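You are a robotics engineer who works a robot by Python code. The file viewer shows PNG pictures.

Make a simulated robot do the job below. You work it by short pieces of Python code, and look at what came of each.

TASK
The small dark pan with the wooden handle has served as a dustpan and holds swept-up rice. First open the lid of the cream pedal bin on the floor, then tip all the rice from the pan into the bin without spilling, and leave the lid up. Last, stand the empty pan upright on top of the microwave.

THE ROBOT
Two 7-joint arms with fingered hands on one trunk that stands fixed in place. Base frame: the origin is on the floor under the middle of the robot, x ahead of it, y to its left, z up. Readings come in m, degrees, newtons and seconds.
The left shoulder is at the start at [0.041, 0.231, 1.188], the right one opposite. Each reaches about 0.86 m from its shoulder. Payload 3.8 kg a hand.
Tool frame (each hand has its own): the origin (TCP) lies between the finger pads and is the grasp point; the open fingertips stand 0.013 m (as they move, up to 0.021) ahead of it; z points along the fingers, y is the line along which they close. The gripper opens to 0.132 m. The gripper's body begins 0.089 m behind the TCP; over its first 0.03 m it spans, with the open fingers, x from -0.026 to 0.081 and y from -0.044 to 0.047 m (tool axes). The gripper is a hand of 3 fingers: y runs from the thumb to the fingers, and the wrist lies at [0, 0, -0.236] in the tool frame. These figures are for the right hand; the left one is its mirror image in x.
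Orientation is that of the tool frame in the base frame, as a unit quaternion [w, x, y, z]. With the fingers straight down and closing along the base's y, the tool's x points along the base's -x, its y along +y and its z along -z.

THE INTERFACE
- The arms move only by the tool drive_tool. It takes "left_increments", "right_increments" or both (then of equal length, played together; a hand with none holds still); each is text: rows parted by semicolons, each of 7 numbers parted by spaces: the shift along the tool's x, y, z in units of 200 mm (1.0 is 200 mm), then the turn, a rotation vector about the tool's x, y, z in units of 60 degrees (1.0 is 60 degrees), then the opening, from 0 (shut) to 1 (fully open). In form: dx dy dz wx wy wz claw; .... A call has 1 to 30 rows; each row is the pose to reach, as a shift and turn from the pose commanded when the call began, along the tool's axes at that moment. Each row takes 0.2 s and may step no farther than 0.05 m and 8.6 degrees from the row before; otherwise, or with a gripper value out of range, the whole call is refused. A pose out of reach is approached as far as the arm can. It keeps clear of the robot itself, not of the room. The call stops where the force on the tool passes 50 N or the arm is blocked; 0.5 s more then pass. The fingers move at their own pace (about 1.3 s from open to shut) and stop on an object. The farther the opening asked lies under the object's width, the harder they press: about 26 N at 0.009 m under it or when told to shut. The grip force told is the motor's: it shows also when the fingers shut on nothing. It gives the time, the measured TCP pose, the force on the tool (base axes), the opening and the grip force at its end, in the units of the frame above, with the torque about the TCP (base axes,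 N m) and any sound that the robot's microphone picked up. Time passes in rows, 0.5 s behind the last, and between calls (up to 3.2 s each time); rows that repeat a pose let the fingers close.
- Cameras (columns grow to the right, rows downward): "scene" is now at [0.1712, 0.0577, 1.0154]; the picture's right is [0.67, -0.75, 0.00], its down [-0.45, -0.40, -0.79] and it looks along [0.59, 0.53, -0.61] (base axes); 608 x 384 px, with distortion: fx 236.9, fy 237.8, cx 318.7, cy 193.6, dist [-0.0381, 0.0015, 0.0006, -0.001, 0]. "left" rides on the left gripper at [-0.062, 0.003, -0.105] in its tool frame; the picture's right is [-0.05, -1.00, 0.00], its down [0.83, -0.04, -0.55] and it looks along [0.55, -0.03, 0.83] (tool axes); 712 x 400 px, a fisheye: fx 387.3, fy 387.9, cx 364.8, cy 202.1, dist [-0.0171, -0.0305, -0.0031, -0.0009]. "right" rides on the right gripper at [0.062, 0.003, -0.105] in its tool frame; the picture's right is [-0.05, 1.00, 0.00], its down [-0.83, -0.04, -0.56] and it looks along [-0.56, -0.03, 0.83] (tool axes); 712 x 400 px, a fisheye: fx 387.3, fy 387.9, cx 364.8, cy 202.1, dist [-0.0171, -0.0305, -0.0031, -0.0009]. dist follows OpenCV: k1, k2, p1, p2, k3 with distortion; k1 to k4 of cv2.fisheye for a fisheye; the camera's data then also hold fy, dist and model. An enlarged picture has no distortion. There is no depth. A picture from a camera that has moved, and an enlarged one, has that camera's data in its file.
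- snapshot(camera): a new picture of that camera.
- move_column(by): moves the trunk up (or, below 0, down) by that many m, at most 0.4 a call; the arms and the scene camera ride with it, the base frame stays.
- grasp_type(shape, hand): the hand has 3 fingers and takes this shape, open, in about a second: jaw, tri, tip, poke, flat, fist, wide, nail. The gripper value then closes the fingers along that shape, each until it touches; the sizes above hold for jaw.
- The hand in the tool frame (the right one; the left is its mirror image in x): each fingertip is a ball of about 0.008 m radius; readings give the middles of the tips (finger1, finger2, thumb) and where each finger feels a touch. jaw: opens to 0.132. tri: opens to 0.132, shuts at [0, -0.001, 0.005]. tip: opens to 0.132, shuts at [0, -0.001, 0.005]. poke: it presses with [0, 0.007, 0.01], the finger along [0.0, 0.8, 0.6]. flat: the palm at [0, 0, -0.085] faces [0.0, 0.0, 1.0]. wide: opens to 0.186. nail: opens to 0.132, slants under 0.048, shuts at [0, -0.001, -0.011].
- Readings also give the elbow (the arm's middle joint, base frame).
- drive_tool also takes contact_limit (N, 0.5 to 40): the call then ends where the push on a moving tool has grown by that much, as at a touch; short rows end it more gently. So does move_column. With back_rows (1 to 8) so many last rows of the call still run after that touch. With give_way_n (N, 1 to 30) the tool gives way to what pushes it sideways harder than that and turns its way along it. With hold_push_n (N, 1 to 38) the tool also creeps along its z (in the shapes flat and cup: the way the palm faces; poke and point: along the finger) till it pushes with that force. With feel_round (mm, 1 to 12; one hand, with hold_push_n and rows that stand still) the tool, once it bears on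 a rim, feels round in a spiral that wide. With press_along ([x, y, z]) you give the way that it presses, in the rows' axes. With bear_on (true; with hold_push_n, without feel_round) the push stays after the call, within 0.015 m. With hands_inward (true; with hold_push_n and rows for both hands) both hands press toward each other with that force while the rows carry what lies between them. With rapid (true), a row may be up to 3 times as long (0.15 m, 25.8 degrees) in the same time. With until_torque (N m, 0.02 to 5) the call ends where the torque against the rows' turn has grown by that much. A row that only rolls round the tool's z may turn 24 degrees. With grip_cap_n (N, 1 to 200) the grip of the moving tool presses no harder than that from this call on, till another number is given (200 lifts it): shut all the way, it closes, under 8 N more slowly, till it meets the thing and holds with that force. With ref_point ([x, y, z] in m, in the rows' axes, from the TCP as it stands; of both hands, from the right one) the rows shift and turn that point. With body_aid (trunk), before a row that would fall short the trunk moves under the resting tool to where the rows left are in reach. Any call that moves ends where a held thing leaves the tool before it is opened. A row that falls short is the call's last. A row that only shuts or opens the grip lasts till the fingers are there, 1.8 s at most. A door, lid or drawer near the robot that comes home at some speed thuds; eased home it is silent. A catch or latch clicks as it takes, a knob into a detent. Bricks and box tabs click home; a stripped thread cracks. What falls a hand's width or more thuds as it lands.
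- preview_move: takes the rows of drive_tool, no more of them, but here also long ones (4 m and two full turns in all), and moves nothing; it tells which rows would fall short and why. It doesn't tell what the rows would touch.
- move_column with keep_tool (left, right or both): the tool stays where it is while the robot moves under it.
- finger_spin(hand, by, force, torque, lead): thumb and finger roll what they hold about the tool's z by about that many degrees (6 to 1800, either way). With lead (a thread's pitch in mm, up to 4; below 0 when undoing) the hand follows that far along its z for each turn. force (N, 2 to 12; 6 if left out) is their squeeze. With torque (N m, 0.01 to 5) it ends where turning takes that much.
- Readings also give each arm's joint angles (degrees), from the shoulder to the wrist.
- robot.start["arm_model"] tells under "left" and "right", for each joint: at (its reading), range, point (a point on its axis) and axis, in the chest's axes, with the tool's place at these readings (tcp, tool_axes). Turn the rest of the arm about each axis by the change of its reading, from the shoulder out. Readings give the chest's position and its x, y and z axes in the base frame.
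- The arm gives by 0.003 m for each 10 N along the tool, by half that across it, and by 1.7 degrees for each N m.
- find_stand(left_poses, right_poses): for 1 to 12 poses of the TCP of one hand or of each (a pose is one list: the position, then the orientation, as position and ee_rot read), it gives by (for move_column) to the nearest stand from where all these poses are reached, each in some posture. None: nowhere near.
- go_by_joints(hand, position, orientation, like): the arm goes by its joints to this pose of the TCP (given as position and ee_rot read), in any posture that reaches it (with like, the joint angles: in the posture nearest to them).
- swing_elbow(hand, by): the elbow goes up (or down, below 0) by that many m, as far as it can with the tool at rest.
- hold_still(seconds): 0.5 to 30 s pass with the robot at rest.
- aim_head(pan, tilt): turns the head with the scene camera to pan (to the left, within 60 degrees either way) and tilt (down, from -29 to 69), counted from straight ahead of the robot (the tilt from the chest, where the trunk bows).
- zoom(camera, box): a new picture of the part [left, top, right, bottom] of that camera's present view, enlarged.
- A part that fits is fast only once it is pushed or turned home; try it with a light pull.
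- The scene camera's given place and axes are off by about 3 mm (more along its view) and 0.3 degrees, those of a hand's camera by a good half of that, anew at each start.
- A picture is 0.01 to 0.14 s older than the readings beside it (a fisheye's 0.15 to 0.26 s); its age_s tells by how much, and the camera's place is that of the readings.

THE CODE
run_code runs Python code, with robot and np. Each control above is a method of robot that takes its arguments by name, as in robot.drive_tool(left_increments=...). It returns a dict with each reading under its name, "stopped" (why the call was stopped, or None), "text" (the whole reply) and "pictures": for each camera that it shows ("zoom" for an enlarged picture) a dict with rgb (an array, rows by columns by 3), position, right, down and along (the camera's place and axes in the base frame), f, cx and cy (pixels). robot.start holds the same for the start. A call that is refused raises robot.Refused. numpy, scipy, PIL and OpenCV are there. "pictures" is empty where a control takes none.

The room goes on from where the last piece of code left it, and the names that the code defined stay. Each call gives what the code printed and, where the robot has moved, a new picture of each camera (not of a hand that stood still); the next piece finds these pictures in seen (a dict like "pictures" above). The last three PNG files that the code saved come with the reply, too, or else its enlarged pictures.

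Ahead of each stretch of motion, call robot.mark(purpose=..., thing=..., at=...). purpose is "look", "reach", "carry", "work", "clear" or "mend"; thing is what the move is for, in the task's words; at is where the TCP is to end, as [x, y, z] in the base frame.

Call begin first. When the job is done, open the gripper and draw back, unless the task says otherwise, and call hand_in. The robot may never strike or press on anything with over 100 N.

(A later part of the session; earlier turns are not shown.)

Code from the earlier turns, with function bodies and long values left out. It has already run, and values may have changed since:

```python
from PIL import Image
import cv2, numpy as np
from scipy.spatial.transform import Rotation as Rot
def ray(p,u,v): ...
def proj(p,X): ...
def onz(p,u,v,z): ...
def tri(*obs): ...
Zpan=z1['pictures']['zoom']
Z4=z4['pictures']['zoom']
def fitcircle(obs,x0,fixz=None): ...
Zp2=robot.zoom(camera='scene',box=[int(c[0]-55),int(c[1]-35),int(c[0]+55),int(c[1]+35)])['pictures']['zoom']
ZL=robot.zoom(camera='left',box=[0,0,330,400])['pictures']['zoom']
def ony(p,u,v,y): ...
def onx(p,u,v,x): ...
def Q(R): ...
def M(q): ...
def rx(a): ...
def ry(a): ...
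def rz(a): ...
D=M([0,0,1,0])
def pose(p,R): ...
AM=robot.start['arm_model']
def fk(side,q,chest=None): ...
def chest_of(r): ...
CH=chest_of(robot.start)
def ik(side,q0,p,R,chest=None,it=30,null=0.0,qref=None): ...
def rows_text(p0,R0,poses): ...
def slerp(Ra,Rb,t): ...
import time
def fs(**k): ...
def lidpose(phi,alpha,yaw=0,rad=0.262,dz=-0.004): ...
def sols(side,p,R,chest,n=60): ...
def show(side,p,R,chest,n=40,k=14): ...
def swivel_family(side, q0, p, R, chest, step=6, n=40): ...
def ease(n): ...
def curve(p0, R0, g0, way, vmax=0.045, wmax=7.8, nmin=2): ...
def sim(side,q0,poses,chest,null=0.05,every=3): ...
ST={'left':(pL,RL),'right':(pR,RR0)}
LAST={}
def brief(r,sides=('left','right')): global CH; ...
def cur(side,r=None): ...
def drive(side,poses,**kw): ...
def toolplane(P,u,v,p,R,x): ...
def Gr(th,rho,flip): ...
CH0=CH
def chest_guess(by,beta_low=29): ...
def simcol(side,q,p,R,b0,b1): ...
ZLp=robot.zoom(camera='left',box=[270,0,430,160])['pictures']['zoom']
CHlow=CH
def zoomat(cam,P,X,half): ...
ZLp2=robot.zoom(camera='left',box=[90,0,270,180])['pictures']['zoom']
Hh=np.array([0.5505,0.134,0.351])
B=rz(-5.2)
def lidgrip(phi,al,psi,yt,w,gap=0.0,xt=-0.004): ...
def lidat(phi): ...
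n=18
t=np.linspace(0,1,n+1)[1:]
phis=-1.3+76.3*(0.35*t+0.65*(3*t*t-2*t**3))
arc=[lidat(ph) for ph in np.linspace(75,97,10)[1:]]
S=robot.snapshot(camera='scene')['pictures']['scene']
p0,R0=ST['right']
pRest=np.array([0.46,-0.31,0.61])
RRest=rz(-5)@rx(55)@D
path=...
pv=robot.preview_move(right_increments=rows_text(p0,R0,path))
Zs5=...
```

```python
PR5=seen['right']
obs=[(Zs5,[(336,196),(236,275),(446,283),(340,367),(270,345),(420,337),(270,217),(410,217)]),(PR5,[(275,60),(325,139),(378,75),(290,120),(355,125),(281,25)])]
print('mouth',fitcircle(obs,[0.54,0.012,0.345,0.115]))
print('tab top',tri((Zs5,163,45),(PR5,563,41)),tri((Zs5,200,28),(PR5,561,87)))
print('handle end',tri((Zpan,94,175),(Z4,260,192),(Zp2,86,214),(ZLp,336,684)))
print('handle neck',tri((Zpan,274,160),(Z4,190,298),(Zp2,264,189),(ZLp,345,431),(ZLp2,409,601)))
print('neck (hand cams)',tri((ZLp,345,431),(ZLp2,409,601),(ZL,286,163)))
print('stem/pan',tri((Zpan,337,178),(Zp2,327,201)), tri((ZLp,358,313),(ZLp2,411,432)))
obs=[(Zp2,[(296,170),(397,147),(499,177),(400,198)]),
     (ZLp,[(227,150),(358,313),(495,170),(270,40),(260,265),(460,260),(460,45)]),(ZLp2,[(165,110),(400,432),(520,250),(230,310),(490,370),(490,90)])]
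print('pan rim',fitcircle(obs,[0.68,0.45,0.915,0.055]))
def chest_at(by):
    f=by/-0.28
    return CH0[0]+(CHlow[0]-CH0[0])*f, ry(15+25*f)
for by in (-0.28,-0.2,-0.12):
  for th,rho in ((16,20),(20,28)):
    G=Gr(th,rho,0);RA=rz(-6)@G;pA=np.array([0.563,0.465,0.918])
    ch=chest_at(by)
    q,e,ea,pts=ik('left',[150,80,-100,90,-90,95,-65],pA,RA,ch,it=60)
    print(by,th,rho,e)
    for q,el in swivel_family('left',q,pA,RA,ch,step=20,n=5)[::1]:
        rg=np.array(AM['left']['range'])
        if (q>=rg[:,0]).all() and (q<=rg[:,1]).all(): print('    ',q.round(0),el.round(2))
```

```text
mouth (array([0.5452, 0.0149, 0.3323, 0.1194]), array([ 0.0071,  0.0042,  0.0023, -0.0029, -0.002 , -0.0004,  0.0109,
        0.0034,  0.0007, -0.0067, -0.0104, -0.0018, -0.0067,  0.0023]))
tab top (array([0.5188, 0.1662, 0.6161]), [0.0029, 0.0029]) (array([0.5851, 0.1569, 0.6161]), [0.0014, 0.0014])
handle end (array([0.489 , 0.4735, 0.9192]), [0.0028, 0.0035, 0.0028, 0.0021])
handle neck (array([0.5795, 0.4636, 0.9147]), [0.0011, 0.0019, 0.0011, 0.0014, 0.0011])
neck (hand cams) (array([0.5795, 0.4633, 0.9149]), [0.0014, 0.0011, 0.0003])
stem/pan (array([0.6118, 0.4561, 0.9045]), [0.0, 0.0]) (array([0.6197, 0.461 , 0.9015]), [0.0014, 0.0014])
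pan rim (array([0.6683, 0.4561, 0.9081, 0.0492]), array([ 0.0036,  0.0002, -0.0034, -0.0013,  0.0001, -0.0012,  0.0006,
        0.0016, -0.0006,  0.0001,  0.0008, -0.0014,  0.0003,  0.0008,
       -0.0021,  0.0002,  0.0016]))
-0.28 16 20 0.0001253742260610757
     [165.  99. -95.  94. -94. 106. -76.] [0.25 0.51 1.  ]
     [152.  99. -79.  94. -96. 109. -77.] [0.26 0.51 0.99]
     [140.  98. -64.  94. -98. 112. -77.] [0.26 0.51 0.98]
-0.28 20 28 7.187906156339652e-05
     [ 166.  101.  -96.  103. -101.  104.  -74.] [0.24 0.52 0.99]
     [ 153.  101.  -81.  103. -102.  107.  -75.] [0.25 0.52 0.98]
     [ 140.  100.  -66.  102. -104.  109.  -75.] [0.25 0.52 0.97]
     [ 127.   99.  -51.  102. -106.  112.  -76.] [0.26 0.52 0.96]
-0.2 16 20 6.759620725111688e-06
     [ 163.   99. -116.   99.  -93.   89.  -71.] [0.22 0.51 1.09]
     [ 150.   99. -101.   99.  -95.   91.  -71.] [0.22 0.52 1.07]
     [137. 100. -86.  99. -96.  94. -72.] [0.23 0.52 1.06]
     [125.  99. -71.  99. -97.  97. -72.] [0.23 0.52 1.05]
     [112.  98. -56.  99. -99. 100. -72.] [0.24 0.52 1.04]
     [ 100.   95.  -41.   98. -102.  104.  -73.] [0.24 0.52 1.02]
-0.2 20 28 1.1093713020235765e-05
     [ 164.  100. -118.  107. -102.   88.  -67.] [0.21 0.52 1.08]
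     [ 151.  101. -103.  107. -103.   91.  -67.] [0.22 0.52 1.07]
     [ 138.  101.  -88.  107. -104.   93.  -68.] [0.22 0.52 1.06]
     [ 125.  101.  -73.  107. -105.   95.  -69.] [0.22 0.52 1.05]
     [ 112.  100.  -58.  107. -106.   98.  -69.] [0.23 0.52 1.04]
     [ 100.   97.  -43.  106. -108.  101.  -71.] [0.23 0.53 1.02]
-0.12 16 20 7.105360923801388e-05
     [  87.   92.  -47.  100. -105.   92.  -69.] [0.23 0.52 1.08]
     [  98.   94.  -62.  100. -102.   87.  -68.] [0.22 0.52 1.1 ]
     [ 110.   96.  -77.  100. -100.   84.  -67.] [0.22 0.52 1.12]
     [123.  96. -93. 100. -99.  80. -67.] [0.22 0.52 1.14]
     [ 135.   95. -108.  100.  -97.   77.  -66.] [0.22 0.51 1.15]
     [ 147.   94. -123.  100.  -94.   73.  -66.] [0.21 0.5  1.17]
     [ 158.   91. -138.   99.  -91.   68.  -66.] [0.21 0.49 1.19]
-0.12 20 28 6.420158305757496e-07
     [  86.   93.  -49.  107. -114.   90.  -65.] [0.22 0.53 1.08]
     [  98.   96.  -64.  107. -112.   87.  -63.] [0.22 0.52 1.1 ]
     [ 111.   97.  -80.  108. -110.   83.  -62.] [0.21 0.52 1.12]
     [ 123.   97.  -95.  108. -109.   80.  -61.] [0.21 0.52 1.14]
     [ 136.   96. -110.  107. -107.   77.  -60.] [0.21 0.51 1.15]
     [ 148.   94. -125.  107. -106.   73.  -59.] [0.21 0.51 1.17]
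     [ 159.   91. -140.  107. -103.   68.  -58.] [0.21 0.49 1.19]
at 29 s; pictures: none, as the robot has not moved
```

```python
_AX={s_:[np.array(a)/np.linalg.norm(a) for a in AM[s_]['axis']] for s_ in AM}
_PT={s_:[np.array(a) for a in AM[s_]['point']] for s_ in AM}
def skew(a):return np.array([[0,-a[2],a[1]],[a[2],0,-a[0]],[-a[1],a[0],0]])
_K={s_:[(skew(a),skew(a)@skew(a)) for a in _AX[s_]] for s_ in AM}
I3=np.eye(3)
def fk(side,q,chest=None):
    m=AM[side];cp,cR=chest if chest is not None else CH
    R=cR;t=cp;pts=np.empty((7,3));axs=np.empty((7,3))
    dq=np.radians(np.asarray(q)-m['at']);sn=np.sin(dq);cs=1-np.cos(dq)
    for i in range(7):
        p=_PT[side][i];pts[i]=R@p+t;axs[i]=R@_AX[side][i]
        R=R@(I3+sn[i]*_K[side][i][0]+cs[i]*_K[side][i][1]);t=pts[i]-R@p
    return R@np.array(m['tcp'])+t,R@np.array(m['tool_axes']).T,pts,axs
BC=np.array([0.541,0.012]);ZR=0.345
Rlid=B@rx(-95);lidc=Hh+Rlid@np.array([0,-0.122,0.008])
HS=np.array([[0,0.035,-0.05,0.025],[0,-0.035,-0.05,0.02],[0,0,-0.115,0.05],[0,0,-0.17,0.04],[0,0,-0.236,0.05],[-0.068,0,-0.11,0.027],[0,0,0,0.025]])
def clear_pts(X,rad):
    rr=np.linalg.norm(X[:,:2]-BC,axis=1)
    dbin=np.hypot(np.maximum(np.abs(rr-0.119)-0.005,0),np.maximum(X[:,2]-ZR,0))-rad
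    L=(X-lidc)@Rlid
    dl=np.hypot(np.maximum(np.hypot(L[:,0],L[:,1]+0.01)-0.135,0),np.maximum(np.abs(L[:,2])-0.015,0))-rad
    dc=np.hypot(np.maximum(0.372-X[:,1],0),np.maximum(X[:,2]-0.88,0))-rad
    return dbin.min(),dl.min(),dc.min()
ang=np.linspace(0,2*np.pi,12,endpoint=False)
PANC=np.array([0.104,0,-0.008])  # rim centre in the pan frame, from the grip point
def panpts(p,Rp):
    rim=PANC+0.05*np.c_[np.cos(ang),np.sin(ang),0*ang];bot=PANC+np.c_[0.043*np.cos(ang),0.043*np.sin(ang),0*ang-0.03]
    return p+np.vstack([rim,bot,[[-0.075,0,0.004]]])@Rp.T
def armclear(p,R,pts,Rp=None):
    X=p+HS[:,:3]@R.T;rad=HS[:,3]
    X=np.vstack([X,[pts[3]+(pts[5]-pts[3])*f for f in (0,0.33,0.66)],(pts[1]+pts[3])/2]);rad=np.r_[rad,0.06,0.05,0.048,0.06]
    if Rp is not None:
        Y=panpts(p,Rp);X=np.vstack([X,Y]);rad=np.r_[rad,np.zeros(len(Y))+0.002]
    return clear_pts(X,rad)
def pourpose(tau,x,G):
    y0,y1,az,lx,ly,z0,z1=x[:7]
    f=tau/135
    d=np.array([np.cos(np.radians(az)),np.sin(np.radians(az)),0]);k=np.cross([0,0,1],d)
    fy=np.sin(min(f,1)*np.pi/2)
    Rp=rz(y0+(y1-y0)*fy)@Rot.from_rotvec(k*np.radians(tau)).as_matrix()
    lip=np.array([BC[0]+lx,BC[1]+ly,z0+(z1-z0)*min(f,1)])
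    return lip-Rp@(PANC+0.049*d),Rp@G,Rp
RG=np.array(AM['left']['range'])
def evalpour(x,G,ch,verbose=False,q0=None):
    p,R,Rp=pourpose(0,x,G)
    if q0 is None:
        q,e,ea,pts=ik('left',[60,5,-50,90,-130,90,-20],p,R,ch,it=40)
        fam=swivel_family('left',q,p,R,ch,step=x[7]/3 if abs(x[7])>1 else 0.3,n=4);q=np.clip(fam[-1][0] if True else q,RG[:,0],RG[:,1])
    else:q=np.array(q0,float)
    out=[]
    for tau in np.linspace(0,135,16):
        p,R,Rp=pourpose(tau,x,G)
        q,e,ea,pts=ik('left',q,p,R,ch,null=0.03,it=12)
        c=armclear(p,R,pts,Rp);mg=np.minimum(q-RG[:,0],RG[:,1]-q)
        out.append(np.r_[e,mg.min(),c,pts[3],q])
        if verbose:print(int(tau),q.round(0),round(e,3),'elb',pts[3].round(2),'wr',pts[5].round(2),'tcp',p.round(3),np.round(c,3))
    return np.array(out)
G=Gr(16,22,0)
for by in (-0.28,):
  for x in ([10,65,70,0.0,0.0,0.44,0.40],[0,55,80,0.0,0.0,0.45,0.41],[25,70,70,0.0,0.0,0.44,0.40]):
    p,R,Rp=pourpose(0,x,G);ch=chest_at(by)
    q,e,ea,pts=ik('left',[60,5,-50,90,-130,90,-20],p,R,ch,it=40)
    print(x,e)
    for qq,el in swivel_family('left',q,p,R,ch,step=20,n=5): print('      ',qq.round(0),el.round(2))
    evalpour(x,G,ch,True,q0=q)
```

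```text
13.  -72.   87. -134.  109.   14.] 0.0 elb [0.39 0.17 0.69] wr [ 0.4  -0.13  0.68] tcp [ 0.437 -0.063  0.458] [0.077 0.067 0.109]
18 [  96.   17.  -68.   92. -132.  104.   19.] 0.0 elb [0.39 0.2  0.69] wr [ 0.41 -0.1   0.7 ] tcp [ 0.445 -0.068  0.468] [0.085 0.067 0.095]
27 [  94.   22.  -65.   98. -132.   98.   24.] 0.0 elb [0.39 0.23 0.68] wr [ 0.42 -0.07  0.71] tcp [ 0.453 -0.071  0.478] [0.091 0.071 0.081]
36 [  91.   27.  -63.  104. -134.   92.   29.] 0.0 elb [0.39 0.26 0.68] wr [ 0.42 -0.04  0.72] tcp [ 0.459 -0.071  0.486] [0.094 0.073 0.055]
45 [  87.   31.  -61.  110. -139.   86.   35.] 0.0 elb [0.38 0.29 0.67] wr [ 0.41 -0.01  0.71] tcp [ 0.464 -0.069  0.492] [0.098 0.077 0.024]
54 [  82.   35.  -60.  116. -145.   79.   40.] 0.0 elb [0.36 0.32 0.66] wr [0.4  0.02 0.7 ] tcp [ 0.467 -0.065  0.497] [ 0.1    0.085 -0.006]
63 [  76.   38.  -59.  120. -154.   72.   46.] 0.0 elb [0.34 0.34 0.64] wr [0.38 0.05 0.69] tcp [ 0.468 -0.06   0.5  ] [ 0.102  0.085 -0.033]
72 [  62.   36.  -50.  123. -164.   66.   41.] 0.001 elb [0.27 0.36 0.6 ] wr [0.36 0.08 0.67] tcp [ 0.467 -0.054  0.502] [ 0.104  0.07  -0.043]
81 [  26.  -15.  -10.  122. -164.   67.  -29.] 0.008 elb [0.04 0.14 0.56] wr [0.33 0.1  0.63] tcp [ 0.463 -0.048  0.501] [0.107 0.057 0.119]
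90 [  20.  -13.  -12.  121. -157.   52.  -32.] 0.0 elb [0.01 0.16 0.56] wr [0.3  0.11 0.6 ] tcp [ 0.459 -0.041  0.498] [0.109 0.046 0.113]
99 [  16.   -7.  -14.  118. -144.   36.  -38.] 0.0 elb [-0.01  0.19  0.56] wr [0.28 0.12 0.56] tcp [ 0.453 -0.035  0.493] [0.106 0.038 0.096]
108 [  17.    5.  -21.  112. -123.   15.  -47.] 0.0 elb [0.   0.26 0.55] wr [0.27 0.12 0.52] tcp [ 0.446 -0.029  0.486] [0.091 0.033 0.057]
117 [  32.   30.  -47.  104. -111.  -23.  -38.] 0.0 elb [0.1  0.37 0.56] wr [0.25 0.12 0.47] tcp [ 0.439 -0.023  0.477] [ 0.076  0.031 -0.053]
126 [  38.   32.  -57.   93. -122.  -43.  -22.] 0.0 elb [0.14 0.37 0.56] wr [0.25 0.12 0.43] tcp [ 0.432 -0.017  0.466] [ 0.06   0.035 -0.054]
135 [  43.   29.  -63.   80. -129.  -59.  -11.] 0.0 elb [0.15 0.35 0.56] wr [0.25 0.12 0.38] tcp [ 0.426 -0.011  0.454] [ 0.043  0.042 -0.033]
[0, 55, 80, 0.0, 0.0, 0.45, 0.41] 1.7584354879334712e-06
       [  68.   -2.  -47.   91. -191.  124.  -37.] [0.26 0.14 0.58]
       [  74.    3.  -54.   92. -177.  125.  -26.] [0.29 0.16 0.6 ]
       [  81.    7.  -61.   92. -164.  123.  -16.] [0.32 0.17 0.62]
       [  88.   11.  -69.   92. -151.  120.   -6.] [0.36 0.18 0.65]
       [  96.   13.  -77.   92. -139.  114.    3.] [0.39 0.18 0.68]
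       [ 105.   15.  -86.   92. -128.  107.   10.] [0.41 0.17 0.72]
       [ 114.   14.  -96.   92. -118.   98.   16.] [0.43 0.15 0.77]
       [ 123.   13. -106.   92. -108.   88.   20.] [0.43 0.13 0.81]
       [ 132.    9. -116.   92.  -99.   78.   23.] [0.43 0.1  0.86]
0 [  97.   14.  -79.   92. -137.  113.    4.] 0.0 elb [0.39 0.18 0.69] wr [ 0.36 -0.12  0.67] tcp [ 0.428 -0.036  0.458] [0.076 0.067 0.106]
9 [  97.   17.  -74.   96. -135.  109.    9.] 0.0 elb [0.39 0.2  0.69] wr [ 0.38 -0.1   0.69] tcp [ 0.434 -0.045  0.466] [0.087 0.068 0.096]
18 [  95.   21.  -71.  100. -135.  103.   14.] 0.0 elb [0.4  0.22 0.69] wr [ 0.39 -0.08  0.7 ] tcp [ 0.44  -0.052  0.473] [0.094 0.071 0.084]
27 [  93.   25.  -68.  105. -136.   98.   20.] 0.0 elb [0.39 0.25 0.68] wr [ 0.4  -0.05  0.71] tcp [ 0.446 -0.056  0.48 ] [0.099 0.078 0.065]
36 [  90.   30.  -67.  110. -139.   92.   25.] 0.0 elb [0.39 0.27 0.68] wr [ 0.39 -0.02  0.71] tcp [ 0.452 -0.058  0.485] [0.103 0.079 0.038]
45 [  86.   33.  -65.  115. -144.   85.   31.] 0.0 elb [0.38 0.3  0.67] wr [0.38 0.   0.71] tcp [ 0.456 -0.059  0.49 ] [0.105 0.084 0.011]
54 [  81.   37.  -64.  120. -152.   79.   37.] 0.0 elb [0.36 0.33 0.66] wr [0.37 0.03 0.69] tcp [ 0.459 -0.057  0.493] [ 0.108  0.092 -0.014]
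63 [  75.   39.  -64.  123. -163.   72.   43.] 0.0 elb [0.33 0.35 0.64] wr [0.35 0.05 0.68] tcp [ 0.46  -0.055  0.495] [ 0.11   0.088 -0.036]
72 [  58.   39.  -49.  124. -164.   64.   33.] 0.036 elb [0.26 0.38 0.6 ] wr [0.35 0.1  0.65] tcp [ 0.46  -0.052  0.495] [ 0.112  0.074 -0.06 ]
81 [  19.  -23.   -9.  121. -164.   59.  -50.] 0.006 elb [0.01 0.11 0.58] wr [0.31 0.1  0.61] tcp [ 0.458 -0.048  0.493] [0.114 0.063 0.138]
90 [  15.  -21.  -11.  119. -157.   46.  -51.] 0.0 elb [-0.01  0.12  0.58] wr [0.29 0.09 0.59] tcp [ 0.455 -0.044  0.49 ] [0.109 0.054 0.131]
99 [  13.  -13.  -14.  115. -141.   31.  -56.] 0.0 elb [-0.02  0.16  0.57] wr [0.27 0.1  0.55] tcp [ 0.451 -0.04   0.486] [0.096 0.047 0.11 ]
108 [  17.    4.  -24.  108. -117.    7.  -64.] 0.0 elb [-0.    0.25  0.55] wr [0.25 0.1  0.5 ] tcp [ 0.446 -0.036  0.479] [0.082 0.044 0.066]
117 [  32.   25.  -48.  100. -113.  -28.  -48.] 0.0 elb [0.09 0.34 0.55] wr [0.25 0.1  0.46] tcp [ 0.441 -0.032  0.471] [ 0.067  0.043 -0.03 ]
126 [  38.   26.  -57.   89. -122.  -46.  -33.] 0.0 elb [0.13 0.34 0.55] wr [0.24 0.1  0.42] tcp [ 0.436 -0.027  0.462] [ 0.052  0.046 -0.028]
135 [  43.   23.  -62.   75. -129.  -62.  -21.] 0.0 elb [0.15 0.32 0.55] wr [0.24 0.1  0.37] tcp [ 0.431 -0.023  0.452] [ 0.037  0.052 -0.006]
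[25, 70, 70, 0.0, 0.0, 0.44, 0.4] 3.1485646754151056e-05
       [  77.  -17.  -31.   63. -198.  119.  -19.] [0.26 0.06 0.63]
       [  81.  -12.  -40.   63. -183.  120.  -11.] [0.29 0.08 0.63]
       [  86.   -7.  -49.   63. -169.  120.   -3.] [0.31 0.09 0.65]
       [  91.   -3.  -58.   63. -154.  118.    4.] [0.34 0.1  0.66]
       [  97.   -0.  -67.   64. -140.  114.   11.] [0.36 0.1  0.69]
       [ 104.    2.  -77.   64. -127.  108.   17.] [0.38 0.1  0.71]
       [ 111.    3.  -88.   64. -114.  101.   21.] [0.4  0.1  0.75]
       [ 118.    2.  -99.   64. -102.   93.   24.] [0.4  0.09 0.78]
       [ 126.    1. -110.   64.  -89.   85.   24.] [0.4  0.07 0.81]
0 [  98.    0.  -69.   64. -138.  113.   12.] 0.0 elb [0.36 0.11 0.69] wr [ 0.43 -0.19  0.66] tcp [ 0.451 -0.081  0.448] [0.067 0.093 0.141]
9 [  97.    6.  -66.   73. -136.  110.   18.] 0.0 elb [0.38 0.13 0.69] wr [ 0.44 -0.16  0.68] tcp [ 0.459 -0.086  0.458] [0.077 0.076 0.127]
18 [  96.   11.  -63.   81. -135.  105.   25.] 0.0 elb [0.39 0.17 0.68] wr [ 0.44 -0.13  0.7 ] tcp [ 0.466 -0.088  0.468] [0.085 0.067 0.111]
27 [  93.   17.  -62.   90. -136.  101.   31.] 0.0 elb [0.39 0.2  0.68] wr [ 0.44 -0.09  0.71] tcp [ 0.472 -0.088  0.478] [0.091 0.065 0.094]
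36 [  90.   22.  -60.   98. -138.   95.   37.] 0.0 elb [0.38 0.23 0.67] wr [ 0.43 -0.06  0.72] tcp [ 0.476 -0.085  0.486] [0.094 0.069 0.078]
45 [  87.   26.  -60.  106. -143.   89.   43.] 0.0 elb [0.38 0.26 0.66] wr [ 0.42 -0.03  0.71] tcp [ 0.479 -0.081  0.492] [0.098 0.07  0.048]
54 [  82.   31.  -60.  113. -150.   83.   49.] 0.0 elb [0.36 0.29 0.65] wr [0.4 0.  0.7] tcp [ 0.48  -0.076  0.497] [0.1   0.077 0.018]
63 [  77.   34.  -60.  118. -160.   77.   54.] 0.0 elb [0.34 0.32 0.64] wr [0.37 0.03 0.69] tcp [ 0.479 -0.07   0.5  ] [ 0.102  0.088 -0.008]
72 [  94.   47.  -83.  122. -164.   65.   84.] 0.028 elb [0.39 0.36 0.72] wr [0.37 0.06 0.67] tcp [ 0.476 -0.063  0.502] [ 0.104  0.082 -0.045]
81 [  44.   27.  -32.  122. -164.   62.   28.] 0.049 elb [0.18 0.34 0.56] wr [0.36 0.12 0.64] tcp [ 0.471 -0.057  0.501] [ 0.107  0.07  -0.029]
90 [  16.  -23.  -12.  120. -164.   48.  -36.] 0.0 elb [-0.    0.11  0.59] wr [0.3  0.08 0.6 ] tcp [ 0.465 -0.05   0.498] [0.109 0.06  0.138]
99 [  14.  -15.  -15.  116. -149.   32.  -39.] 0.0 elb [-0.02  0.15  0.58] wr [0.27 0.09 0.56] tcp [ 0.458 -0.044  0.493] [0.106 0.052 0.116]
108 [  15.   -1.  -22.  110. -131.   12.  -45.] 0.0 elb [-0.01  0.22  0.56] wr [0.26 0.09 0.52] tcp [ 0.45  -0.038  0.486] [0.091 0.048 0.081]
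117 [  26.   19.  -40.  102. -118.  -20.  -40.] 0.0 elb [0.06 0.32 0.55] wr [0.24 0.1  0.47] tcp [ 0.443 -0.032  0.477] [ 0.076  0.047 -0.006]
126 [  34.   25.  -52.   92. -125.  -41.  -25.] 0.0 elb [0.1  0.34 0.55] wr [0.24 0.1  0.43] tcp [ 0.435 -0.026  0.466] [ 0.06   0.05  -0.023]
135 [  39.   23.  -58.   78. -132.  -58.  -14.] 0.0 elb [0.13 0.32 0.55] wr [0.24 0.1  0.38] tcp [ 0.428 -0.021  0.454] [ 0.043  0.056 -0.008]
at 29 s; pictures: none, as the robot has not moved
```

```python
def rv(R):
    c=np.clip((np.trace(R)-1)/2,-1,1);a=np.arccos(c);v=np.array([R[2,1]-R[1,2],R[0,2]-R[2,0],R[1,0]-R[0,1]])
    return v*(0.5 if a<1e-6 else a/(2*np.sin(a)+1e-12))
def rod(v):
    a=np.linalg.norm(v)
    if a<1e-9:return I3
    K=skew(v/a);return I3+np.sin(a)*K+(1-np.cos(a))*K@K
def cross(a,b):return np.stack([a[:,1]*b[:,2]-a[:,2]*b[:,1],a[:,2]*b[:,0]-a[:,0]*b[:,2],a[:,0]*b[:,1]-a[:,1]*b[:,0]],1)
def ikf(q,p,R,ch,it=6,elbz=None,side='left'):
    q=np.array(q,float)
    for k in range(it):
        T,Rt,pts,axs=fk(side,q,ch)
        e=np.concatenate([p-T,0.3*rv(R@Rt.T)])
        J=np.vstack([cross(axs,T-pts).T,0.3*axs.T])
        if elbz is not None:
            Je=np.zeros(7);Je[:3]=cross(axs[:3],pts[3]-pts[:3])[:,2]
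            J=np.vstack([J,0.3*Je]);e=np.append(e,0.3*(elbz-pts[3][2]))
        if e@e<1e-7:break
        dq=np.degrees(J.T@np.linalg.solve(J@J.T+1e-4*np.eye(len(e)),e))
        q+=dq*min(1,20/np.abs(dq).max())
    return q,np.linalg.norm(e[:6]),pts
TAUS=np.linspace(15,135,13)
def pp2(tau,x,G):
    yaw=np.interp(tau,[15,135],x[0:2])+x[2]*np.sin(np.pi*np.clip((tau-15)/120,0,1))
    az=np.radians(x[3]);d=np.array([np.cos(az),np.sin(az),0]);k=np.array([-d[1],d[0],0])
    Rp=rod(np.array([0,0,np.radians(yaw)]))@rod(k*np.radians(tau))
    lip=np.array([BC[0]+x[4],BC[1]+x[5],np.interp(tau,[15,135],x[6:8])])
    return lip-Rp@(PANC+0.049*d),Rp@G,Rp
def ev(x,G,q0,verbose=False):
    ch=chest_at(x[9])
    p,R,Rp=pp2(15,x,G)
    q,e,pts=ikf(q0,p,R,ch,it=25,elbz=ch[0][2]+x[8])
    sc=[];tot=0;pen=0
    for tau in TAUS:
        p,R,Rp=pp2(tau,x,G);qo=q
        q,e,pts=ikf(q,p,R,ch)
        c=armclear(p,R,pts,Rp);mg=np.minimum(q-RG[:,0],RG[:,1]-q)
        st=np.abs(q-qo).max();tot+=np.linalg.norm(q-qo)
        sc+= [c[0]/0.04,c[1]/0.05,c[2]/0.04,mg[[0,2,4,5,6]].min()/18,(q[1]+8)/12,(q[3]-30)/15,(140-q[3])/15,(30-st)/12]
        pen+=e*100
        if verbose:print(int(tau),q.round(0),round(e,3),'elb',pts[3].round(2),'wr',pts[5].round(2),'tcp',p.round(3),np.round(c,3))
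    sc=np.array(sc)
    return -np.log(np.exp(-6*np.clip(sc,-8,3)).sum())/6-pen-tot/1500-2*(x[7]-0.39), sc.min()
lo=np.array([-60,-40,-25,20,-0.025,-0.03,0.39,0.38,-0.40,-0.34]);hi=np.array([50,120,25,110,0.025,0.025,0.48,0.44,0.1,-0.2])
def opt(G,q0,x0,iters=14,pop=22,seed=0,lo=lo,hi=hi):
    g=np.random.default_rng(seed);m=np.array(x0,float);sd=(hi-lo)*0.22;best=(-1e9,None,None)
    for it in range(iters):
        X=np.clip(m+sd*g.standard_normal((pop,len(m))),lo,hi);X[0]=m
        if best[1] is not None:X[1]=best[1]
        F=[ev(x,G,q0) for x in X];o=np.argsort([-f[0] for f in F])
        if F[o[0]][0]>best[0]:best=(F[o[0]][0],X[o[0]].copy(),F[o[0]][1])
        el=X[o[:5]];sd=0.6*sd+0.4*np.sqrt(((el-m)**2).mean(0));m=el.mean(0)
    return best
t0=time.time();RES={}
for th,rho in ((16,20),(25,10)):
    for flip,q0 in ((0,[95,14,-75,90,-135,100,5]),(180,[95,14,-75,90,45,-100,5])):
        b=opt(Gr(th,rho,flip),q0,[5,60,0,70,0,-0.01,0.44,0.41,-0.15,-0.27]);RES[(th,rho,flip)]=(b,q0)
        print(th,rho,flip,round(b[0],2),round(b[2],2),b[1],round(time.time()-t0))
```

```text
16 20 0 -0.17 0.44 [ 29.0398 118.7708  -0.6394  43.2087   0.0067  -0.0196   0.3927   0.4131
  -0.2273  -0.2766] 9
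16 20 180 0.1 0.67 [ 2.9178 36.7648  7.9714 92.7316  0.0031 -0.014   0.4071  0.4197 -0.3572
 -0.25  ] 19
25 10 0 -0.18 0.28 [-0.3718 97.7733  1.159  51.9655  0.0153 -0.0267  0.4204  0.4255 -0.2756
 -0.2529] 27
25 10 180 0.01 0.46 [ 2.7545 72.4199 -1.1521 71.5909 -0.0038 -0.0218  0.3977  0.4153 -0.3713
 -0.2736] 36
at 29 s; pictures: none, as the robot has not moved
```

```python
hi[1]=135
for key in ((16,20,0),(16,20,180)):
    b,q0=RES[key];G=Gr(*key)
    b=opt(G,q0,b[1],iters=25,pop=24,seed=1);RES[key]=(b,q0)
    print(key,b);ev(b[1],G,q0,True)
```

```text
(16, 20, 0) (np.float64(-0.07106190753052705), array([ 28.6287, 116.4051,  -1.4457,  45.1953,   0.0097,  -0.0254,
         0.3933,   0.4156,  -0.2321,  -0.2679]), np.float64(0.45336448353642805))
15 [  86.    1.  -53.   69. -149.  106.    6.] 0.0 elb [0.33 0.13 0.66] wr [ 0.44 -0.15  0.67] tcp [ 0.447 -0.104  0.433] [0.034 0.086 0.128]
25 [  83.    5.  -46.   76. -146.  104.    9.] 0.0 elb [0.34 0.15 0.65] wr [ 0.47 -0.11  0.69] tcp [ 0.461 -0.108  0.454] [0.044 0.077 0.116]
35 [  79.    8.  -39.   83. -143.  101.   12.] 0.0 elb [0.33 0.18 0.64] wr [ 0.48 -0.07  0.71] tcp [ 0.473 -0.106  0.474] [0.053 0.074 0.102]
45 [  74.   11.  -33.   91. -142.   97.   15.] 0.0 elb [0.32 0.21 0.62] wr [ 0.49 -0.02  0.71] tcp [ 0.484 -0.1    0.491] [0.061 0.063 0.089]
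55 [  68.   13.  -28.   99. -141.   91.   17.] 0.0 elb [0.29 0.23 0.6 ] wr [0.48 0.03 0.71] tcp [ 0.492 -0.091  0.505] [0.067 0.068 0.076]
65 [  60.   14.  -24.  106. -142.   83.   19.] 0.0 elb [0.25 0.25 0.58] wr [0.45 0.07 0.7 ] tcp [ 0.495 -0.079  0.517] [0.074 0.062 0.058]
75 [  51.   14.  -21.  113. -144.   73.   19.] 0.0 elb [0.21 0.27 0.56] wr [0.42 0.1  0.68] tcp [ 0.495 -0.067  0.525] [0.078 0.064 0.043]
85 [  41.   13.  -19.  117. -146.   59.   17.] 0.0 elb [0.15 0.28 0.55] wr [0.38 0.12 0.65] tcp [ 0.491 -0.056  0.529] [0.084 0.053 0.037]
95 [  32.   11.  -20.  118. -148.   43.   13.] 0.0 elb [0.09 0.27 0.55] wr [0.34 0.12 0.61] tcp [ 0.483 -0.048  0.529] [0.09  0.048 0.039]
105 [  25.    9.  -23.  115. -147.   22.    8.] 0.0 elb [0.05 0.27 0.55] wr [0.3  0.12 0.57] tcp [ 0.472 -0.043  0.526] [0.097 0.05  0.041]
115 [  22.   10.  -29.  107. -145.   -2.    4.] 0.0 elb [0.03 0.28 0.56] wr [0.27 0.1  0.52] tcp [ 0.461 -0.042  0.519] [0.098 0.06  0.037]
125 [  24.    9.  -36.   95. -147.  -26.    3.] 0.0 elb [0.04 0.27 0.56] wr [0.24 0.06 0.47] tcp [ 0.449 -0.046  0.509] [0.081 0.08  0.047]
135 [  29.    4.  -39.   78. -151.  -50.    5.] 0.0 elb [0.06 0.23 0.55] wr [0.23 0.02 0.42] tcp [ 0.44  -0.054  0.496] [0.057 0.09  0.076]
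(16, 20, 180) (np.float64(0.19547109438549426), array([-0.8883, 44.4403, 10.1035, 88.8605,  0.0018, -0.0065,  0.3953,
        0.4223, -0.3706, -0.2441]), np.float64(0.8011265045820455))
15 [  56.    4.  -43.   92.   -3. -100.  -35.] 0.0 elb [0.22 0.19 0.6 ] wr [ 0.37 -0.06  0.64] tcp [ 0.437 -0.038  0.416] [0.044 0.122 0.094]
25 [ 53.   4. -38.  97.  -1. -96. -32.] 0.0 elb [0.2  0.2  0.59] wr [ 0.38 -0.03  0.65] tcp [ 0.442 -0.045  0.426] [0.056 0.122 0.09 ]
35 [ 49.   4. -34. 102.   1. -89. -28.] 0.0 elb [0.18 0.21 0.58] wr [ 0.37 -0.01  0.66] tcp [ 0.447 -0.05   0.436] [0.066 0.121 0.086]
45 [ 43.   5. -31. 106.   2. -81. -25.] 0.0 elb [0.16 0.22 0.58] wr [0.36 0.02 0.65] tcp [ 0.452 -0.053  0.444] [0.074 0.118 0.081]
55 [ 38.   5. -30. 109.   2. -71. -22.] 0.0 elb [0.12 0.23 0.57] wr [0.35 0.04 0.64] tcp [ 0.455 -0.054  0.451] [0.081 0.113 0.076]
65 [ 32.   5. -28. 110.   3. -58. -19.] 0.0 elb [0.09 0.24 0.57] wr [0.33 0.06 0.62] tcp [ 0.456 -0.054  0.456] [0.086 0.105 0.071]
75 [ 27.   6. -28. 110.   4. -43. -18.] 0.0 elb [0.06 0.25 0.57] wr [0.31 0.07 0.59] tcp [ 0.456 -0.052  0.46 ] [0.09  0.098 0.066]
85 [ 23.   6. -27. 107.   6. -27. -17.] 0.0 elb [0.04 0.25 0.58] wr [0.29 0.08 0.56] tcp [ 0.455 -0.05   0.463] [0.087 0.094 0.059]
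95 [ 21.   7. -28. 101.   8. -10. -16.] 0.0 elb [0.03 0.26 0.58] wr [0.27 0.09 0.52] tcp [ 0.452 -0.047  0.463] [0.078 0.092 0.053]
105 [ 21.   8. -30.  94.  11.   8. -14.] 0.0 elb [0.03 0.26 0.58] wr [0.26 0.09 0.48] tcp [ 0.449 -0.044  0.463] [0.068 0.085 0.047]
115 [ 24.   8. -32.  83.  12.  27. -12.] 0.0 elb [0.05 0.26 0.58] wr [0.25 0.09 0.44] tcp [ 0.445 -0.041  0.461] [0.058 0.078 0.049]
125 [ 28.   7. -33.  70.  13.  45.  -9.] 0.0 elb [0.07 0.25 0.57] wr [0.25 0.08 0.4 ] tcp [ 0.442 -0.038  0.457] [0.048 0.07  0.062]
135 [ 35.   3. -34.  51.  13.  66.  -5.] 0.0 elb [0.11 0.22 0.57] wr [0.25 0.07 0.36] tcp [ 0.439 -0.035  0.453] [0.038 0.063 0.081]
at 29 s; pictures: none, as the robot has not moved
```

```python
def d_box(X,lo_,hi_):return np.linalg.norm(np.maximum(np.maximum(np.array(lo_)-X,X-np.array(hi_)),0),axis=1)
def d_cyl(X,c,R,ztop):return np.hypot(np.maximum(np.linalg.norm(X[:,:2]-c,axis=1)-R,0),np.maximum(X[:,2]-ztop,0))
def roomclear(p,R,pts):
    X=p+HS[2:6,:3]@R.T;rad=HS[2:6,3]
    X=np.vstack([X,[pts[3]+(pts[5]-pts[3])*f for f in (0,0.2,0.4,0.6,0.8)],[pts[1]+(pts[3]-pts[1])*f for f in (0.4,0.7)]]);rad=np.r_[rad,0.06,0.056,0.052,0.05,0.048,0.062,0.06]
    return dict(cnt=round((d_box(X,[-1,0.397,0],[0.85,1,0.88])-rad).min(),3),bowl=round((d_cyl(X,[0.3215,0.5015],0.072,0.942)-rad).min(),3),
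      jug=round((d_cyl(X,[0.05,0.5],0.085,1.05)-rad).min(),3),mw=round((d_box(X,[0.253,0.625,0.88],[0.742,1.02,1.167])-rad).min(),3))
pA=np.array([0.563,0.465,0.918])
for by in (0.0,):
  for th,rho in ((16,20),(20,22),(16,30)):
    G=Gr(th,rho,180);RA=rz(-6)@G;ch=chest_at(by)
    q,e,ea,pts=ik('left',[50,40,-10,90,20,-100,-85],pA,RA,ch,it=60)
    print(by,th,rho)
    for q,el in swivel_family('left',q,pA,RA,ch,step=20,n=7):
        print('    ',q.round(0),el.round(2),roomclear(pA,RA,fk('left',q,ch)[2]))
for th,rho in ((16,20),(20,22)):
  for pD,yaw in (([0.335,0.685,1.205],10),):
    G=Gr(th,rho,180);RD=rz(yaw)@G;ch=chest_at(0.02);pD=np.array(pD)
    q,e,ea,pts=ik('left',[100,110,-70,80,75,-105,-95],pD,RD,ch,it=60)
    print('D',th,rho,e)
    for q,el in swivel_family('left',q,pD,RD,ch,step=25,n=6):
        print('    ',q.round(0),el.round(2),roomclear(pD,RD,fk('left',q,ch)[2]))
```

```text
.148), 'mw': np.float64(0.146)}
     [  60.    7.   44.   97.  -28. -104. -141.] [0.29 0.25 0.94] {'cnt': np.float64(0.085), 'bowl': np.float64(0.064), 'jug': np.float64(0.129), 'mw': np.float64(0.146)}
     [  55.   14.   34.   97.  -17. -108. -131.] [0.27 0.29 0.93] {'cnt': np.float64(0.058), 'bowl': np.float64(0.064), 'jug': np.float64(0.109), 'mw': np.float64(0.146)}
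     [  50.   22.   25.   97.   -6. -109. -121.] [0.26 0.33 0.93] {'cnt': np.float64(0.019), 'bowl': np.float64(0.033), 'jug': np.float64(0.09), 'mw': np.float64(0.146)}
     [  47.   31.   17.   97.    6. -109. -111.] [0.24 0.38 0.94] {'cnt': np.float64(-0.0), 'bowl': np.float64(0.007), 'jug': np.float64(0.065), 'mw': np.float64(0.146)}
     [  45.   40.    9.   96.   17. -107. -100.] [0.23 0.42 0.96] {'cnt': np.float64(0.016), 'bowl': np.float64(-0.005), 'jug': np.float64(0.037), 'mw': np.float64(0.146)}
     [  44.   49.   -0.   96.   28. -104.  -91.] [0.22 0.46 0.99] {'cnt': np.float64(0.045), 'bowl': np.float64(0.0), 'jug': np.float64(0.013), 'mw': np.float64(0.113)}
     [ 45.  59. -10.  96.  38. -98. -82.] [0.21 0.49 1.02] {'cnt': np.float64(0.083), 'bowl': np.float64(0.031), 'jug': np.float64(-0.004), 'mw': np.float64(0.086)}
     [ 49.  68. -21.  97.  47. -91. -75.] [0.2  0.51 1.06] {'cnt': np.float64(0.085), 'bowl': np.float64(0.064), 'jug': np.float64(0.0), 'mw': np.float64(0.068)}
     [ 55.  75. -34.  97.  54. -84. -69.] [0.2  0.52 1.11] {'cnt': np.float64(0.085), 'bowl': np.float64(0.064), 'jug': np.float64(0.021), 'mw': np.float64(0.058)}
     [ 63.  80. -48.  97.  59. -78. -65.] [0.21 0.52 1.14] {'cnt': np.float64(0.085), 'bowl': np.float64(0.064), 'jug': np.float64(0.044), 'mw': np.float64(0.055)}
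     [ 73.  84. -63.  98.  63. -73. -61.] [0.21 0.52 1.17] {'cnt': np.float64(0.085), 'bowl': np.float64(0.064), 'jug': np.float64(0.066), 'mw': np.float64(0.055)}
     [ 84.  85. -79.  98.  66. -68. -59.] [0.21 0.51 1.2 ] {'cnt': np.float64(0.085), 'bowl': np.float64(0.064), 'jug': np.float64(0.086), 'mw': np.float64(0.062)}
0.0 16 30
     [  65.   -1.   49.   97.  -44.  -95. -147.] [0.29 0.2  0.95] {'cnt': np.float64(0.084), 'bowl': np.float64(0.073), 'jug': np.float64(0.148), 'mw': np.float64(0.162)}
     [  58.    6.   38.   96.  -35. -101. -139.] [0.28 0.24 0.93] {'cnt': np.float64(0.084), 'bowl': np.float64(0.073), 'jug': np.float64(0.129), 'mw': np.float64(0.162)}
     [  53.   14.   28.   96.  -24. -106. -130.] [0.27 0.29 0.92] {'cnt': np.float64(0.059), 'bowl': np.float64(0.073), 'jug': np.float64(0.109), 'mw': np.float64(0.162)}
     [  50.   23.   19.   96.  -13. -109. -120.] [0.26 0.33 0.93] {'cnt': np.float64(0.02), 'bowl': np.float64(0.04), 'jug': np.float64(0.09), 'mw': np.float64(0.162)}
     [  48.   31.   10.   96.   -2. -110. -109.] [0.25 0.38 0.94] {'cnt': np.float64(0.003), 'bowl': np.float64(0.012), 'jug': np.float64(0.068), 'mw': np.float64(0.162)}
     [  47.   40.    2.   96.   10. -110.  -99.] [0.24 0.42 0.96] {'cnt': np.float64(0.021), 'bowl': np.float64(-0.007), 'jug': np.float64(0.043), 'mw': np.float64(0.151)}
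     [  47.   49.   -7.   96.   21. -107.  -89.] [0.23 0.45 0.99] {'cnt': np.float64(0.051), 'bowl': np.float64(-0.001), 'jug': np.float64(0.023), 'mw': np.float64(0.117)}
     [  49.   58.  -17.   96.   32. -103.  -80.] [0.23 0.48 1.03] {'cnt': np.float64(0.084), 'bowl': np.float64(0.03), 'jug': np.float64(0.01), 'mw': np.float64(0.091)}
     [ 54.  66. -29.  96.  41. -97. -73.] [0.22 0.5  1.07] {'cnt': np.float64(0.084), 'bowl': np.float64(0.069), 'jug': np.float64(0.015), 'mw': np.float64(0.073)}
     [ 61.  73. -42.  97.  48. -91. -67.] [0.23 0.5  1.11] {'cnt': np.float64(0.084), 'bowl': np.float64(0.073), 'jug': np.float64(0.033), 'mw': np.float64(0.063)}
     [ 70.  77. -56.  97.  54. -85. -62.] [0.23 0.51 1.14] {'cnt': np.float64(0.084), 'bowl': np.float64(0.073), 'jug': np.float64(0.055), 'mw': np.float64(0.06)}
     [ 80.  80. -71.  97.  58. -80. -58.] [0.23 0.5  1.17] {'cnt': np.float64(0.084), 'bowl': np.float64(0.073), 'jug': np.float64(0.076), 'mw': np.float64(0.062)}
     [ 91.  81. -86.  97.  61. -75. -55.] [0.24 0.5  1.2 ] {'cnt': np.float64(0.084), 'bowl': np.float64(0.073), 'jug': np.float64(0.097), 'mw': np.float64(0.072)}
D 16 20 4.7526366905178066e-07
     [  20.  149.  -41.   83.  139.  -59. -111.] [0.04 0.42 1.44] {'cnt': np.float64(0.344), 'bowl': np.float64(0.323), 'jug': np.float64(0.187), 'mw': np.float64(0.092)}
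     [  32.  141.  -38.   84.  124.  -67. -103.] [0.02 0.46 1.41] {'cnt': np.float64(0.331), 'bowl': np.float64(0.323), 'jug': np.float64(0.172), 'mw': np.float64(0.092)}
     [ 46. 133. -38.  85. 110. -77. -98.] [0.01 0.49 1.37] {'cnt': np.float64(0.316), 'bowl': np.float64(0.323), 'jug': np.float64(0.155), 'mw': np.float64(0.092)}
     [ 63. 127. -44.  86.  99. -86. -95.] [0.01 0.52 1.34] {'cnt': np.float64(0.303), 'bowl': np.float64(0.323), 'jug': np.float64(0.141), 'mw': np.float64(0.092)}
     [ 82. 123. -55.  86.  92. -92. -95.] [0.01 0.53 1.31] {'cnt': np.float64(0.295), 'bowl': np.float64(0.323), 'jug': np.float64(0.133), 'mw': np.float64(0.092)}
     [102. 121. -69.  87.  87. -97. -94.] [0.02 0.54 1.29] {'cnt': np.float64(0.291), 'bowl': np.float64(0.319), 'jug': np.float64(0.128), 'mw': np.float64(0.092)}
     [ 121.  120.  -84.   87.   82. -101.  -95.] [0.03 0.54 1.28] {'cnt': np.float64(0.289), 'bowl': np.float64(0.316), 'jug': np.float64(0.126), 'mw': np.float64(0.092)}
     [ 140.  120.  -99.   87.   77. -104.  -95.] [0.03 0.55 1.27] {'cnt': np.float64(0.287), 'bowl': np.float64(0.314), 'jug': np.float64(0.124), 'mw': np.float64(0.092)}
     [ 159.  121. -113.   87.   72. -108.  -97.] [0.04 0.55 1.25] {'cnt': np.float64(0.284), 'bowl': np.float64(0.305), 'jug': np.float64(0.121), 'mw': np.float64(0.092)}
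     [ 178.  123. -127.   86.   66. -112.  -98.] [0.05 0.55 1.23] {'cnt': np.float64(0.279), 'bowl': np.float64(0.291), 'jug': np.float64(0.116), 'mw': np.float64(0.092)}
     [ 197.  127. -137.   86.   57. -118. -102.] [0.07 0.55 1.21] {'cnt': np.float64(0.27), 'bowl': np.float64(0.264), 'jug': np.float64(0.101), 'mw': np.float64(0.092)}
D 20 22 8.654687959655626e-07
     [ 196.  132. -133.   90.   53. -118. -104.] [0.07 0.55 1.19] {'cnt': np.float64(0.249), 'bowl': np.float64(0.246), 'jug': np.float64(0.079), 'mw': np.float64(0.086)}
     [ 178.  127. -124.   91.   63. -111.  -99.] [0.05 0.55 1.21] {'cnt': np.float64(0.271), 'bowl': np.float64(0.282), 'jug': np.float64(0.103), 'mw': np.float64(0.086)}
     [ 159.  124. -111.   92.   70. -106.  -96.] [0.03 0.55 1.24] {'cnt': np.float64(0.278), 'bowl': np.float64(0.301), 'jug': np.float64(0.116), 'mw': np.float64(0.086)}
     [ 140.  123.  -98.   92.   76. -101.  -95.] [0.02 0.55 1.26] {'cnt': np.float64(0.283), 'bowl': np.float64(0.314), 'jug': np.float64(0.12), 'mw': np.float64(0.086)}
     [121. 123. -83.  92.  81. -97. -94.] [0.01 0.54 1.27] {'cnt': np.float64(0.287), 'bowl': np.float64(0.319), 'jug': np.float64(0.124), 'mw': np.float64(0.086)}
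     [101. 124. -69.  92.  86. -92. -94.] [-0.    0.54  1.29] {'cnt': np.float64(0.291), 'bowl': np.float64(0.319), 'jug': np.float64(0.129), 'mw': np.float64(0.086)}
     [ 82. 127. -57.  91.  93. -86. -94.] [-0.01  0.53  1.32] {'cnt': np.float64(0.298), 'bowl': np.float64(0.319), 'jug': np.float64(0.136), 'mw': np.float64(0.086)}
     [ 63. 131. -47.  90. 101. -78. -95.] [-0.01  0.51  1.35] {'cnt': np.float64(0.308), 'bowl': np.float64(0.319), 'jug': np.float64(0.147), 'mw': np.float64(0.086)}
     [ 46. 138. -43.  90. 112. -68. -98.] [-0.01  0.48  1.39] {'cnt': np.float64(0.322), 'bowl': np.float64(0.319), 'jug': np.float64(0.163), 'mw': np.float64(0.086)}
     [  32.  146.  -43.   89.  126.  -58. -104.] [0.01 0.44 1.42] {'cnt': np.float64(0.337), 'bowl': np.float64(0.319), 'jug': np.float64(0.18), 'mw': np.float64(0.086)}
     [  21.  153.  -45.   88.  143.  -51. -113.] [0.03 0.41 1.45] {'cnt': np.float64(0.35), 'bowl': np.float64(0.319), 'jug': np.float64(0.194), 'mw': np.float64(0.086)}
at 29 s; pictures: none, as the robot has not moved
```

```python
robot.mark(purpose='reach',thing='small dark pan with the wooden handle',at=[0.58,0.30,1.25])
r=robot.move_column(by=0.28);brief(r)
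ST['left']=cur('left');ST['right']=cur('right')
G=Gr(17,20,180);RA=rz(-6.2)@G
qs=np.array(r['left_joint angles'])
for pq in ([0.53,0.37,1.10],[0.53,0.40,1.06]):
    pq=np.array(pq)
    q,e,pts=ikf([100,80,-90,95,67,-75,-55],pq,RA,CH,it=30,elbz=1.26)
    print(q.round(0),e,pts[3])
    for t in np.linspace(0,1,9):
        o=fk('left',qs*(1-t)+q*t);print('     ',o[0].round(2),o[2][3].round(2),o[2][5].round(2))
```

```text
t 33.3 stopped: None
left [0.5827, 0.2996, 1.2526] [0.088, 0.085, 0.98, 0.159] F [-0.1, -0.1, -0.3] T [0.03, 0.0, 0.02] w 0.0433 gf 0.0
   q [131.8, 57.3, -82.5, 58.9, -90.4, 112.1, -74.8] elb [0.2973, 0.3575, 1.3442] tips [[-0.0116, 0.0293, 0.0053], [0.0117, 0.0293, 0.004], [-0.0001, -0.031, 0.004]]
right [0.461, -0.3102, 0.8862] [0.019, 0.039, 0.884, 0.466] F [0.2, -0.4, 1.0] T [0.0, 0.01, -0.04] w 0.1318 gf 0.0
   q [30.6, 47.6, 10.7, 84.1, 100.1, -98.7, -74.2] elb [0.1546, -0.4673, 0.9511] tips [[0.0113, 0.0738, 0.0047], [-0.0113, 0.0737, 0.0049], [0.0002, -0.0753, 0.0038]]
chest [0.0084, -0.0006, 1.1551] 15.2 [-0.452, 0.029]
[106.  84. -71. 104.  82. -97. -57.] 1.2684944924096606e-05 [0.2284 0.4911 1.26  ]
      [0.58 0.3  1.25] [0.3  0.36 1.34] [0.54 0.23 1.47]
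      [0.62 0.18 1.24] [0.3  0.38 1.33] [0.53 0.24 1.45]
      [0.62 0.09 1.29] [0.29 0.4  1.32] [0.53 0.25 1.43]
      [0.64 0.06 1.38] [0.29 0.41 1.31] [0.52 0.26 1.41]
      [0.67 0.1  1.44] [0.28 0.43 1.3 ] [0.51 0.27 1.39]
      [0.71 0.19 1.42] [0.27 0.45 1.28] [0.5  0.28 1.37]
      [0.72 0.28 1.33] [0.26 0.46 1.28] [0.49 0.29 1.35]
      [0.66 0.34 1.2 ] [0.24 0.48 1.27] [0.47 0.29 1.33]
      [0.53 0.37 1.1 ] [0.23 0.49 1.26] [0.45 0.3  1.31]
[107.  88. -80. 105.  81. -88. -58.] 6.323329456780499e-06 [0.2091 0.5033 1.2599]
      [0.58 0.3  1.25] [0.3  0.36 1.34] [0.54 0.23 1.47]
      [0.62 0.19 1.23] [0.3  0.38 1.33] [0.54 0.24 1.45]
      [0.62 0.1  1.27] [0.29 0.4  1.32] [0.53 0.26 1.42]
      [0.64 0.07 1.34] [0.28 0.42 1.31] [0.53 0.27 1.39]
      [0.67 0.11 1.4 ] [0.27 0.44 1.29] [0.52 0.29 1.37]
      [0.72 0.2  1.38] [0.26 0.46 1.28] [0.51 0.3  1.34]
      [0.72 0.3  1.29] [0.24 0.47 1.27] [0.49 0.31 1.32]
      [0.66 0.37 1.16] [0.23 0.49 1.27] [0.47 0.32 1.29]
      [0.53 0.4  1.06] [0.21 0.5  1.26] [0.45 0.33 1.27]
at 33 s; pictures: scene, right, left
```

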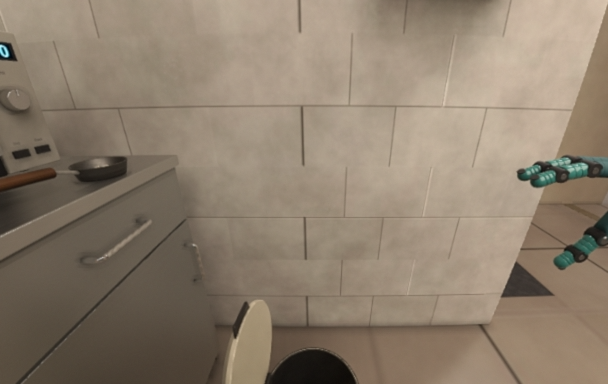

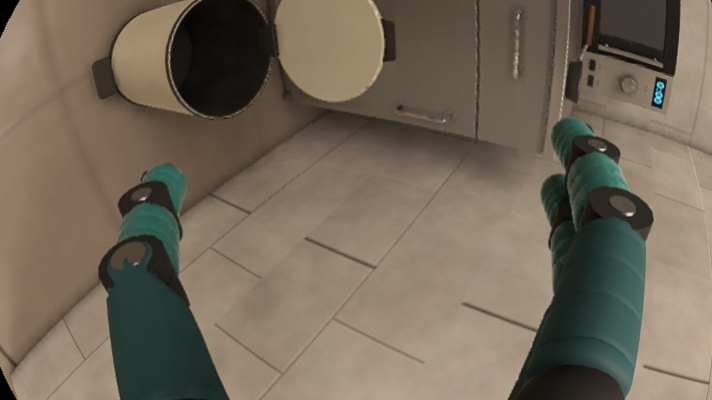

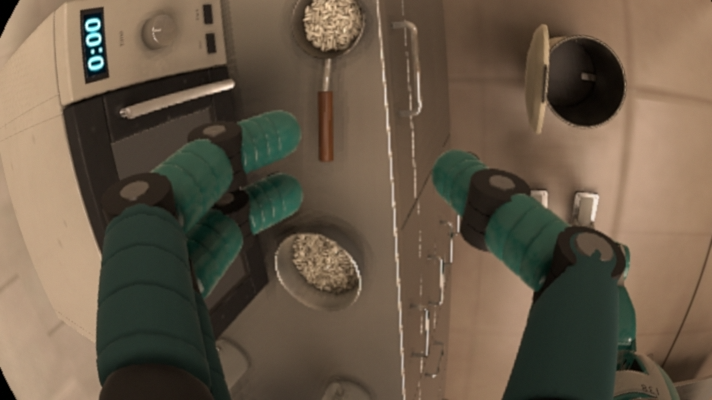

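```python
pq=np.array([0.53,0.40,1.065])
q,e,pts=ikf([100,80,-90,95,67,-75,-55],pq,RA,CH,it=30,elbz=1.27)
print(q.round(0))
robot.mark(purpose='reach',thing='small dark pan with the wooden handle',at=list(map(float,pq)))
try:
    r=robot.go_by_joints(hand='left',position=list(map(float,pq)),orientation=Q(RA),like=[float(round(x,1)) for x in q]);brief(r)
    ST['left']=(pq,RA)
    r2=robot.aim_head(pan=45,tilt=14)
except robot.Refused as ex:
    print('refused',ex)
```

```text
[112.  88. -85. 105.  82. -86. -58.]
t 39.0 stopped: None
left [0.5299, 0.3997, 1.0648] [-0.164, 0.971, -0.08, 0.155] F [0.5, -0.1, 0.5] T [-0.03, 0.01, -0.02] w 0.0437 gf 0.1
   q [110.2, 87.9, -84.2, 105.0, 81.9, -86.4, -58.2] elb [0.205, 0.5011, 1.27] tips [[-0.0116, 0.0293, 0.0053], [0.0117, 0.0293, 0.004], [-0.0001, -0.031, 0.004]]
right [0.4606, -0.3105, 0.8859] [0.019, 0.039, 0.884, 0.466] F [-0.4, -0.6, 0.1] T [0.04, 0.01, 0.01] w 0.1318 gf 0.2
   q [30.5, 47.5, 10.6, 83.8, 100.0, -98.6, -74.5] elb [0.153, -0.4685, 0.9481] tips [[0.0113, 0.0738, 0.0047], [-0.0113, 0.0737, 0.0049], [0.0002, -0.0753, 0.0038]]
chest [0.0083, -0.0009, 1.1561] 14.9 [-0.452, 0.029]
at 40 s; pictures: scene, left
```

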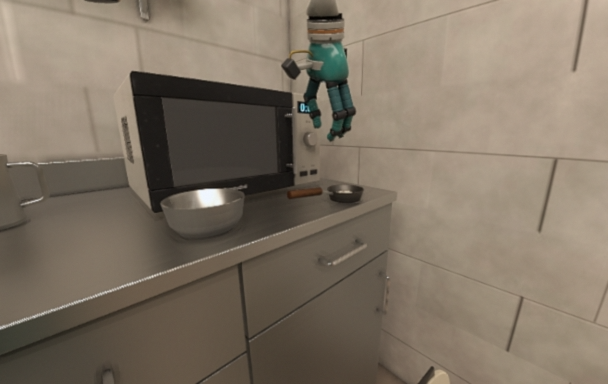

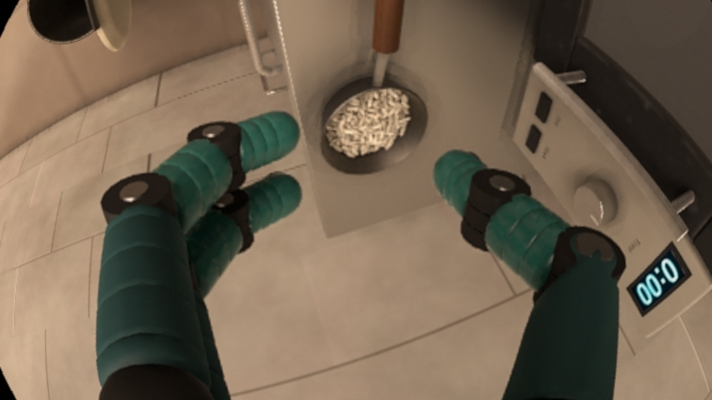

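```python
ZL3=robot.zoom(camera='left',box=[300,0,470,170])['pictures']['zoom']
def draw(P,pts,name,col=(0,255,0)):
    im=P['rgb'].copy()
    for uv in proj(P,pts): cv2.circle(im,(int(round(uv[0])),int(round(uv[1]))),3,col,-1)
    Image.fromarray(im).save(name)
hE=np.array([0.489,0.4735,0.9192]);hN=np.array([0.5795,0.4636,0.9147])
hd=(hN-hE)/np.linalg.norm(hN-hE);hs=np.cross([0,0,1],hd);hs/=np.linalg.norm(hs);hu=np.cross(hd,hs)
ring=lambda c:[c+0.01*(np.cos(a)*hs+np.sin(a)*hu) for a in ang]
draw(ZL3,np.array(ring(hN)+ring(hE)+ring((hE+hN)/2)),'a.png')
draw(ZLp,np.array(ring(hN)+ring(hE)),'b.png')
```

```text
at 40 s; pictures: a.png, b.png
```

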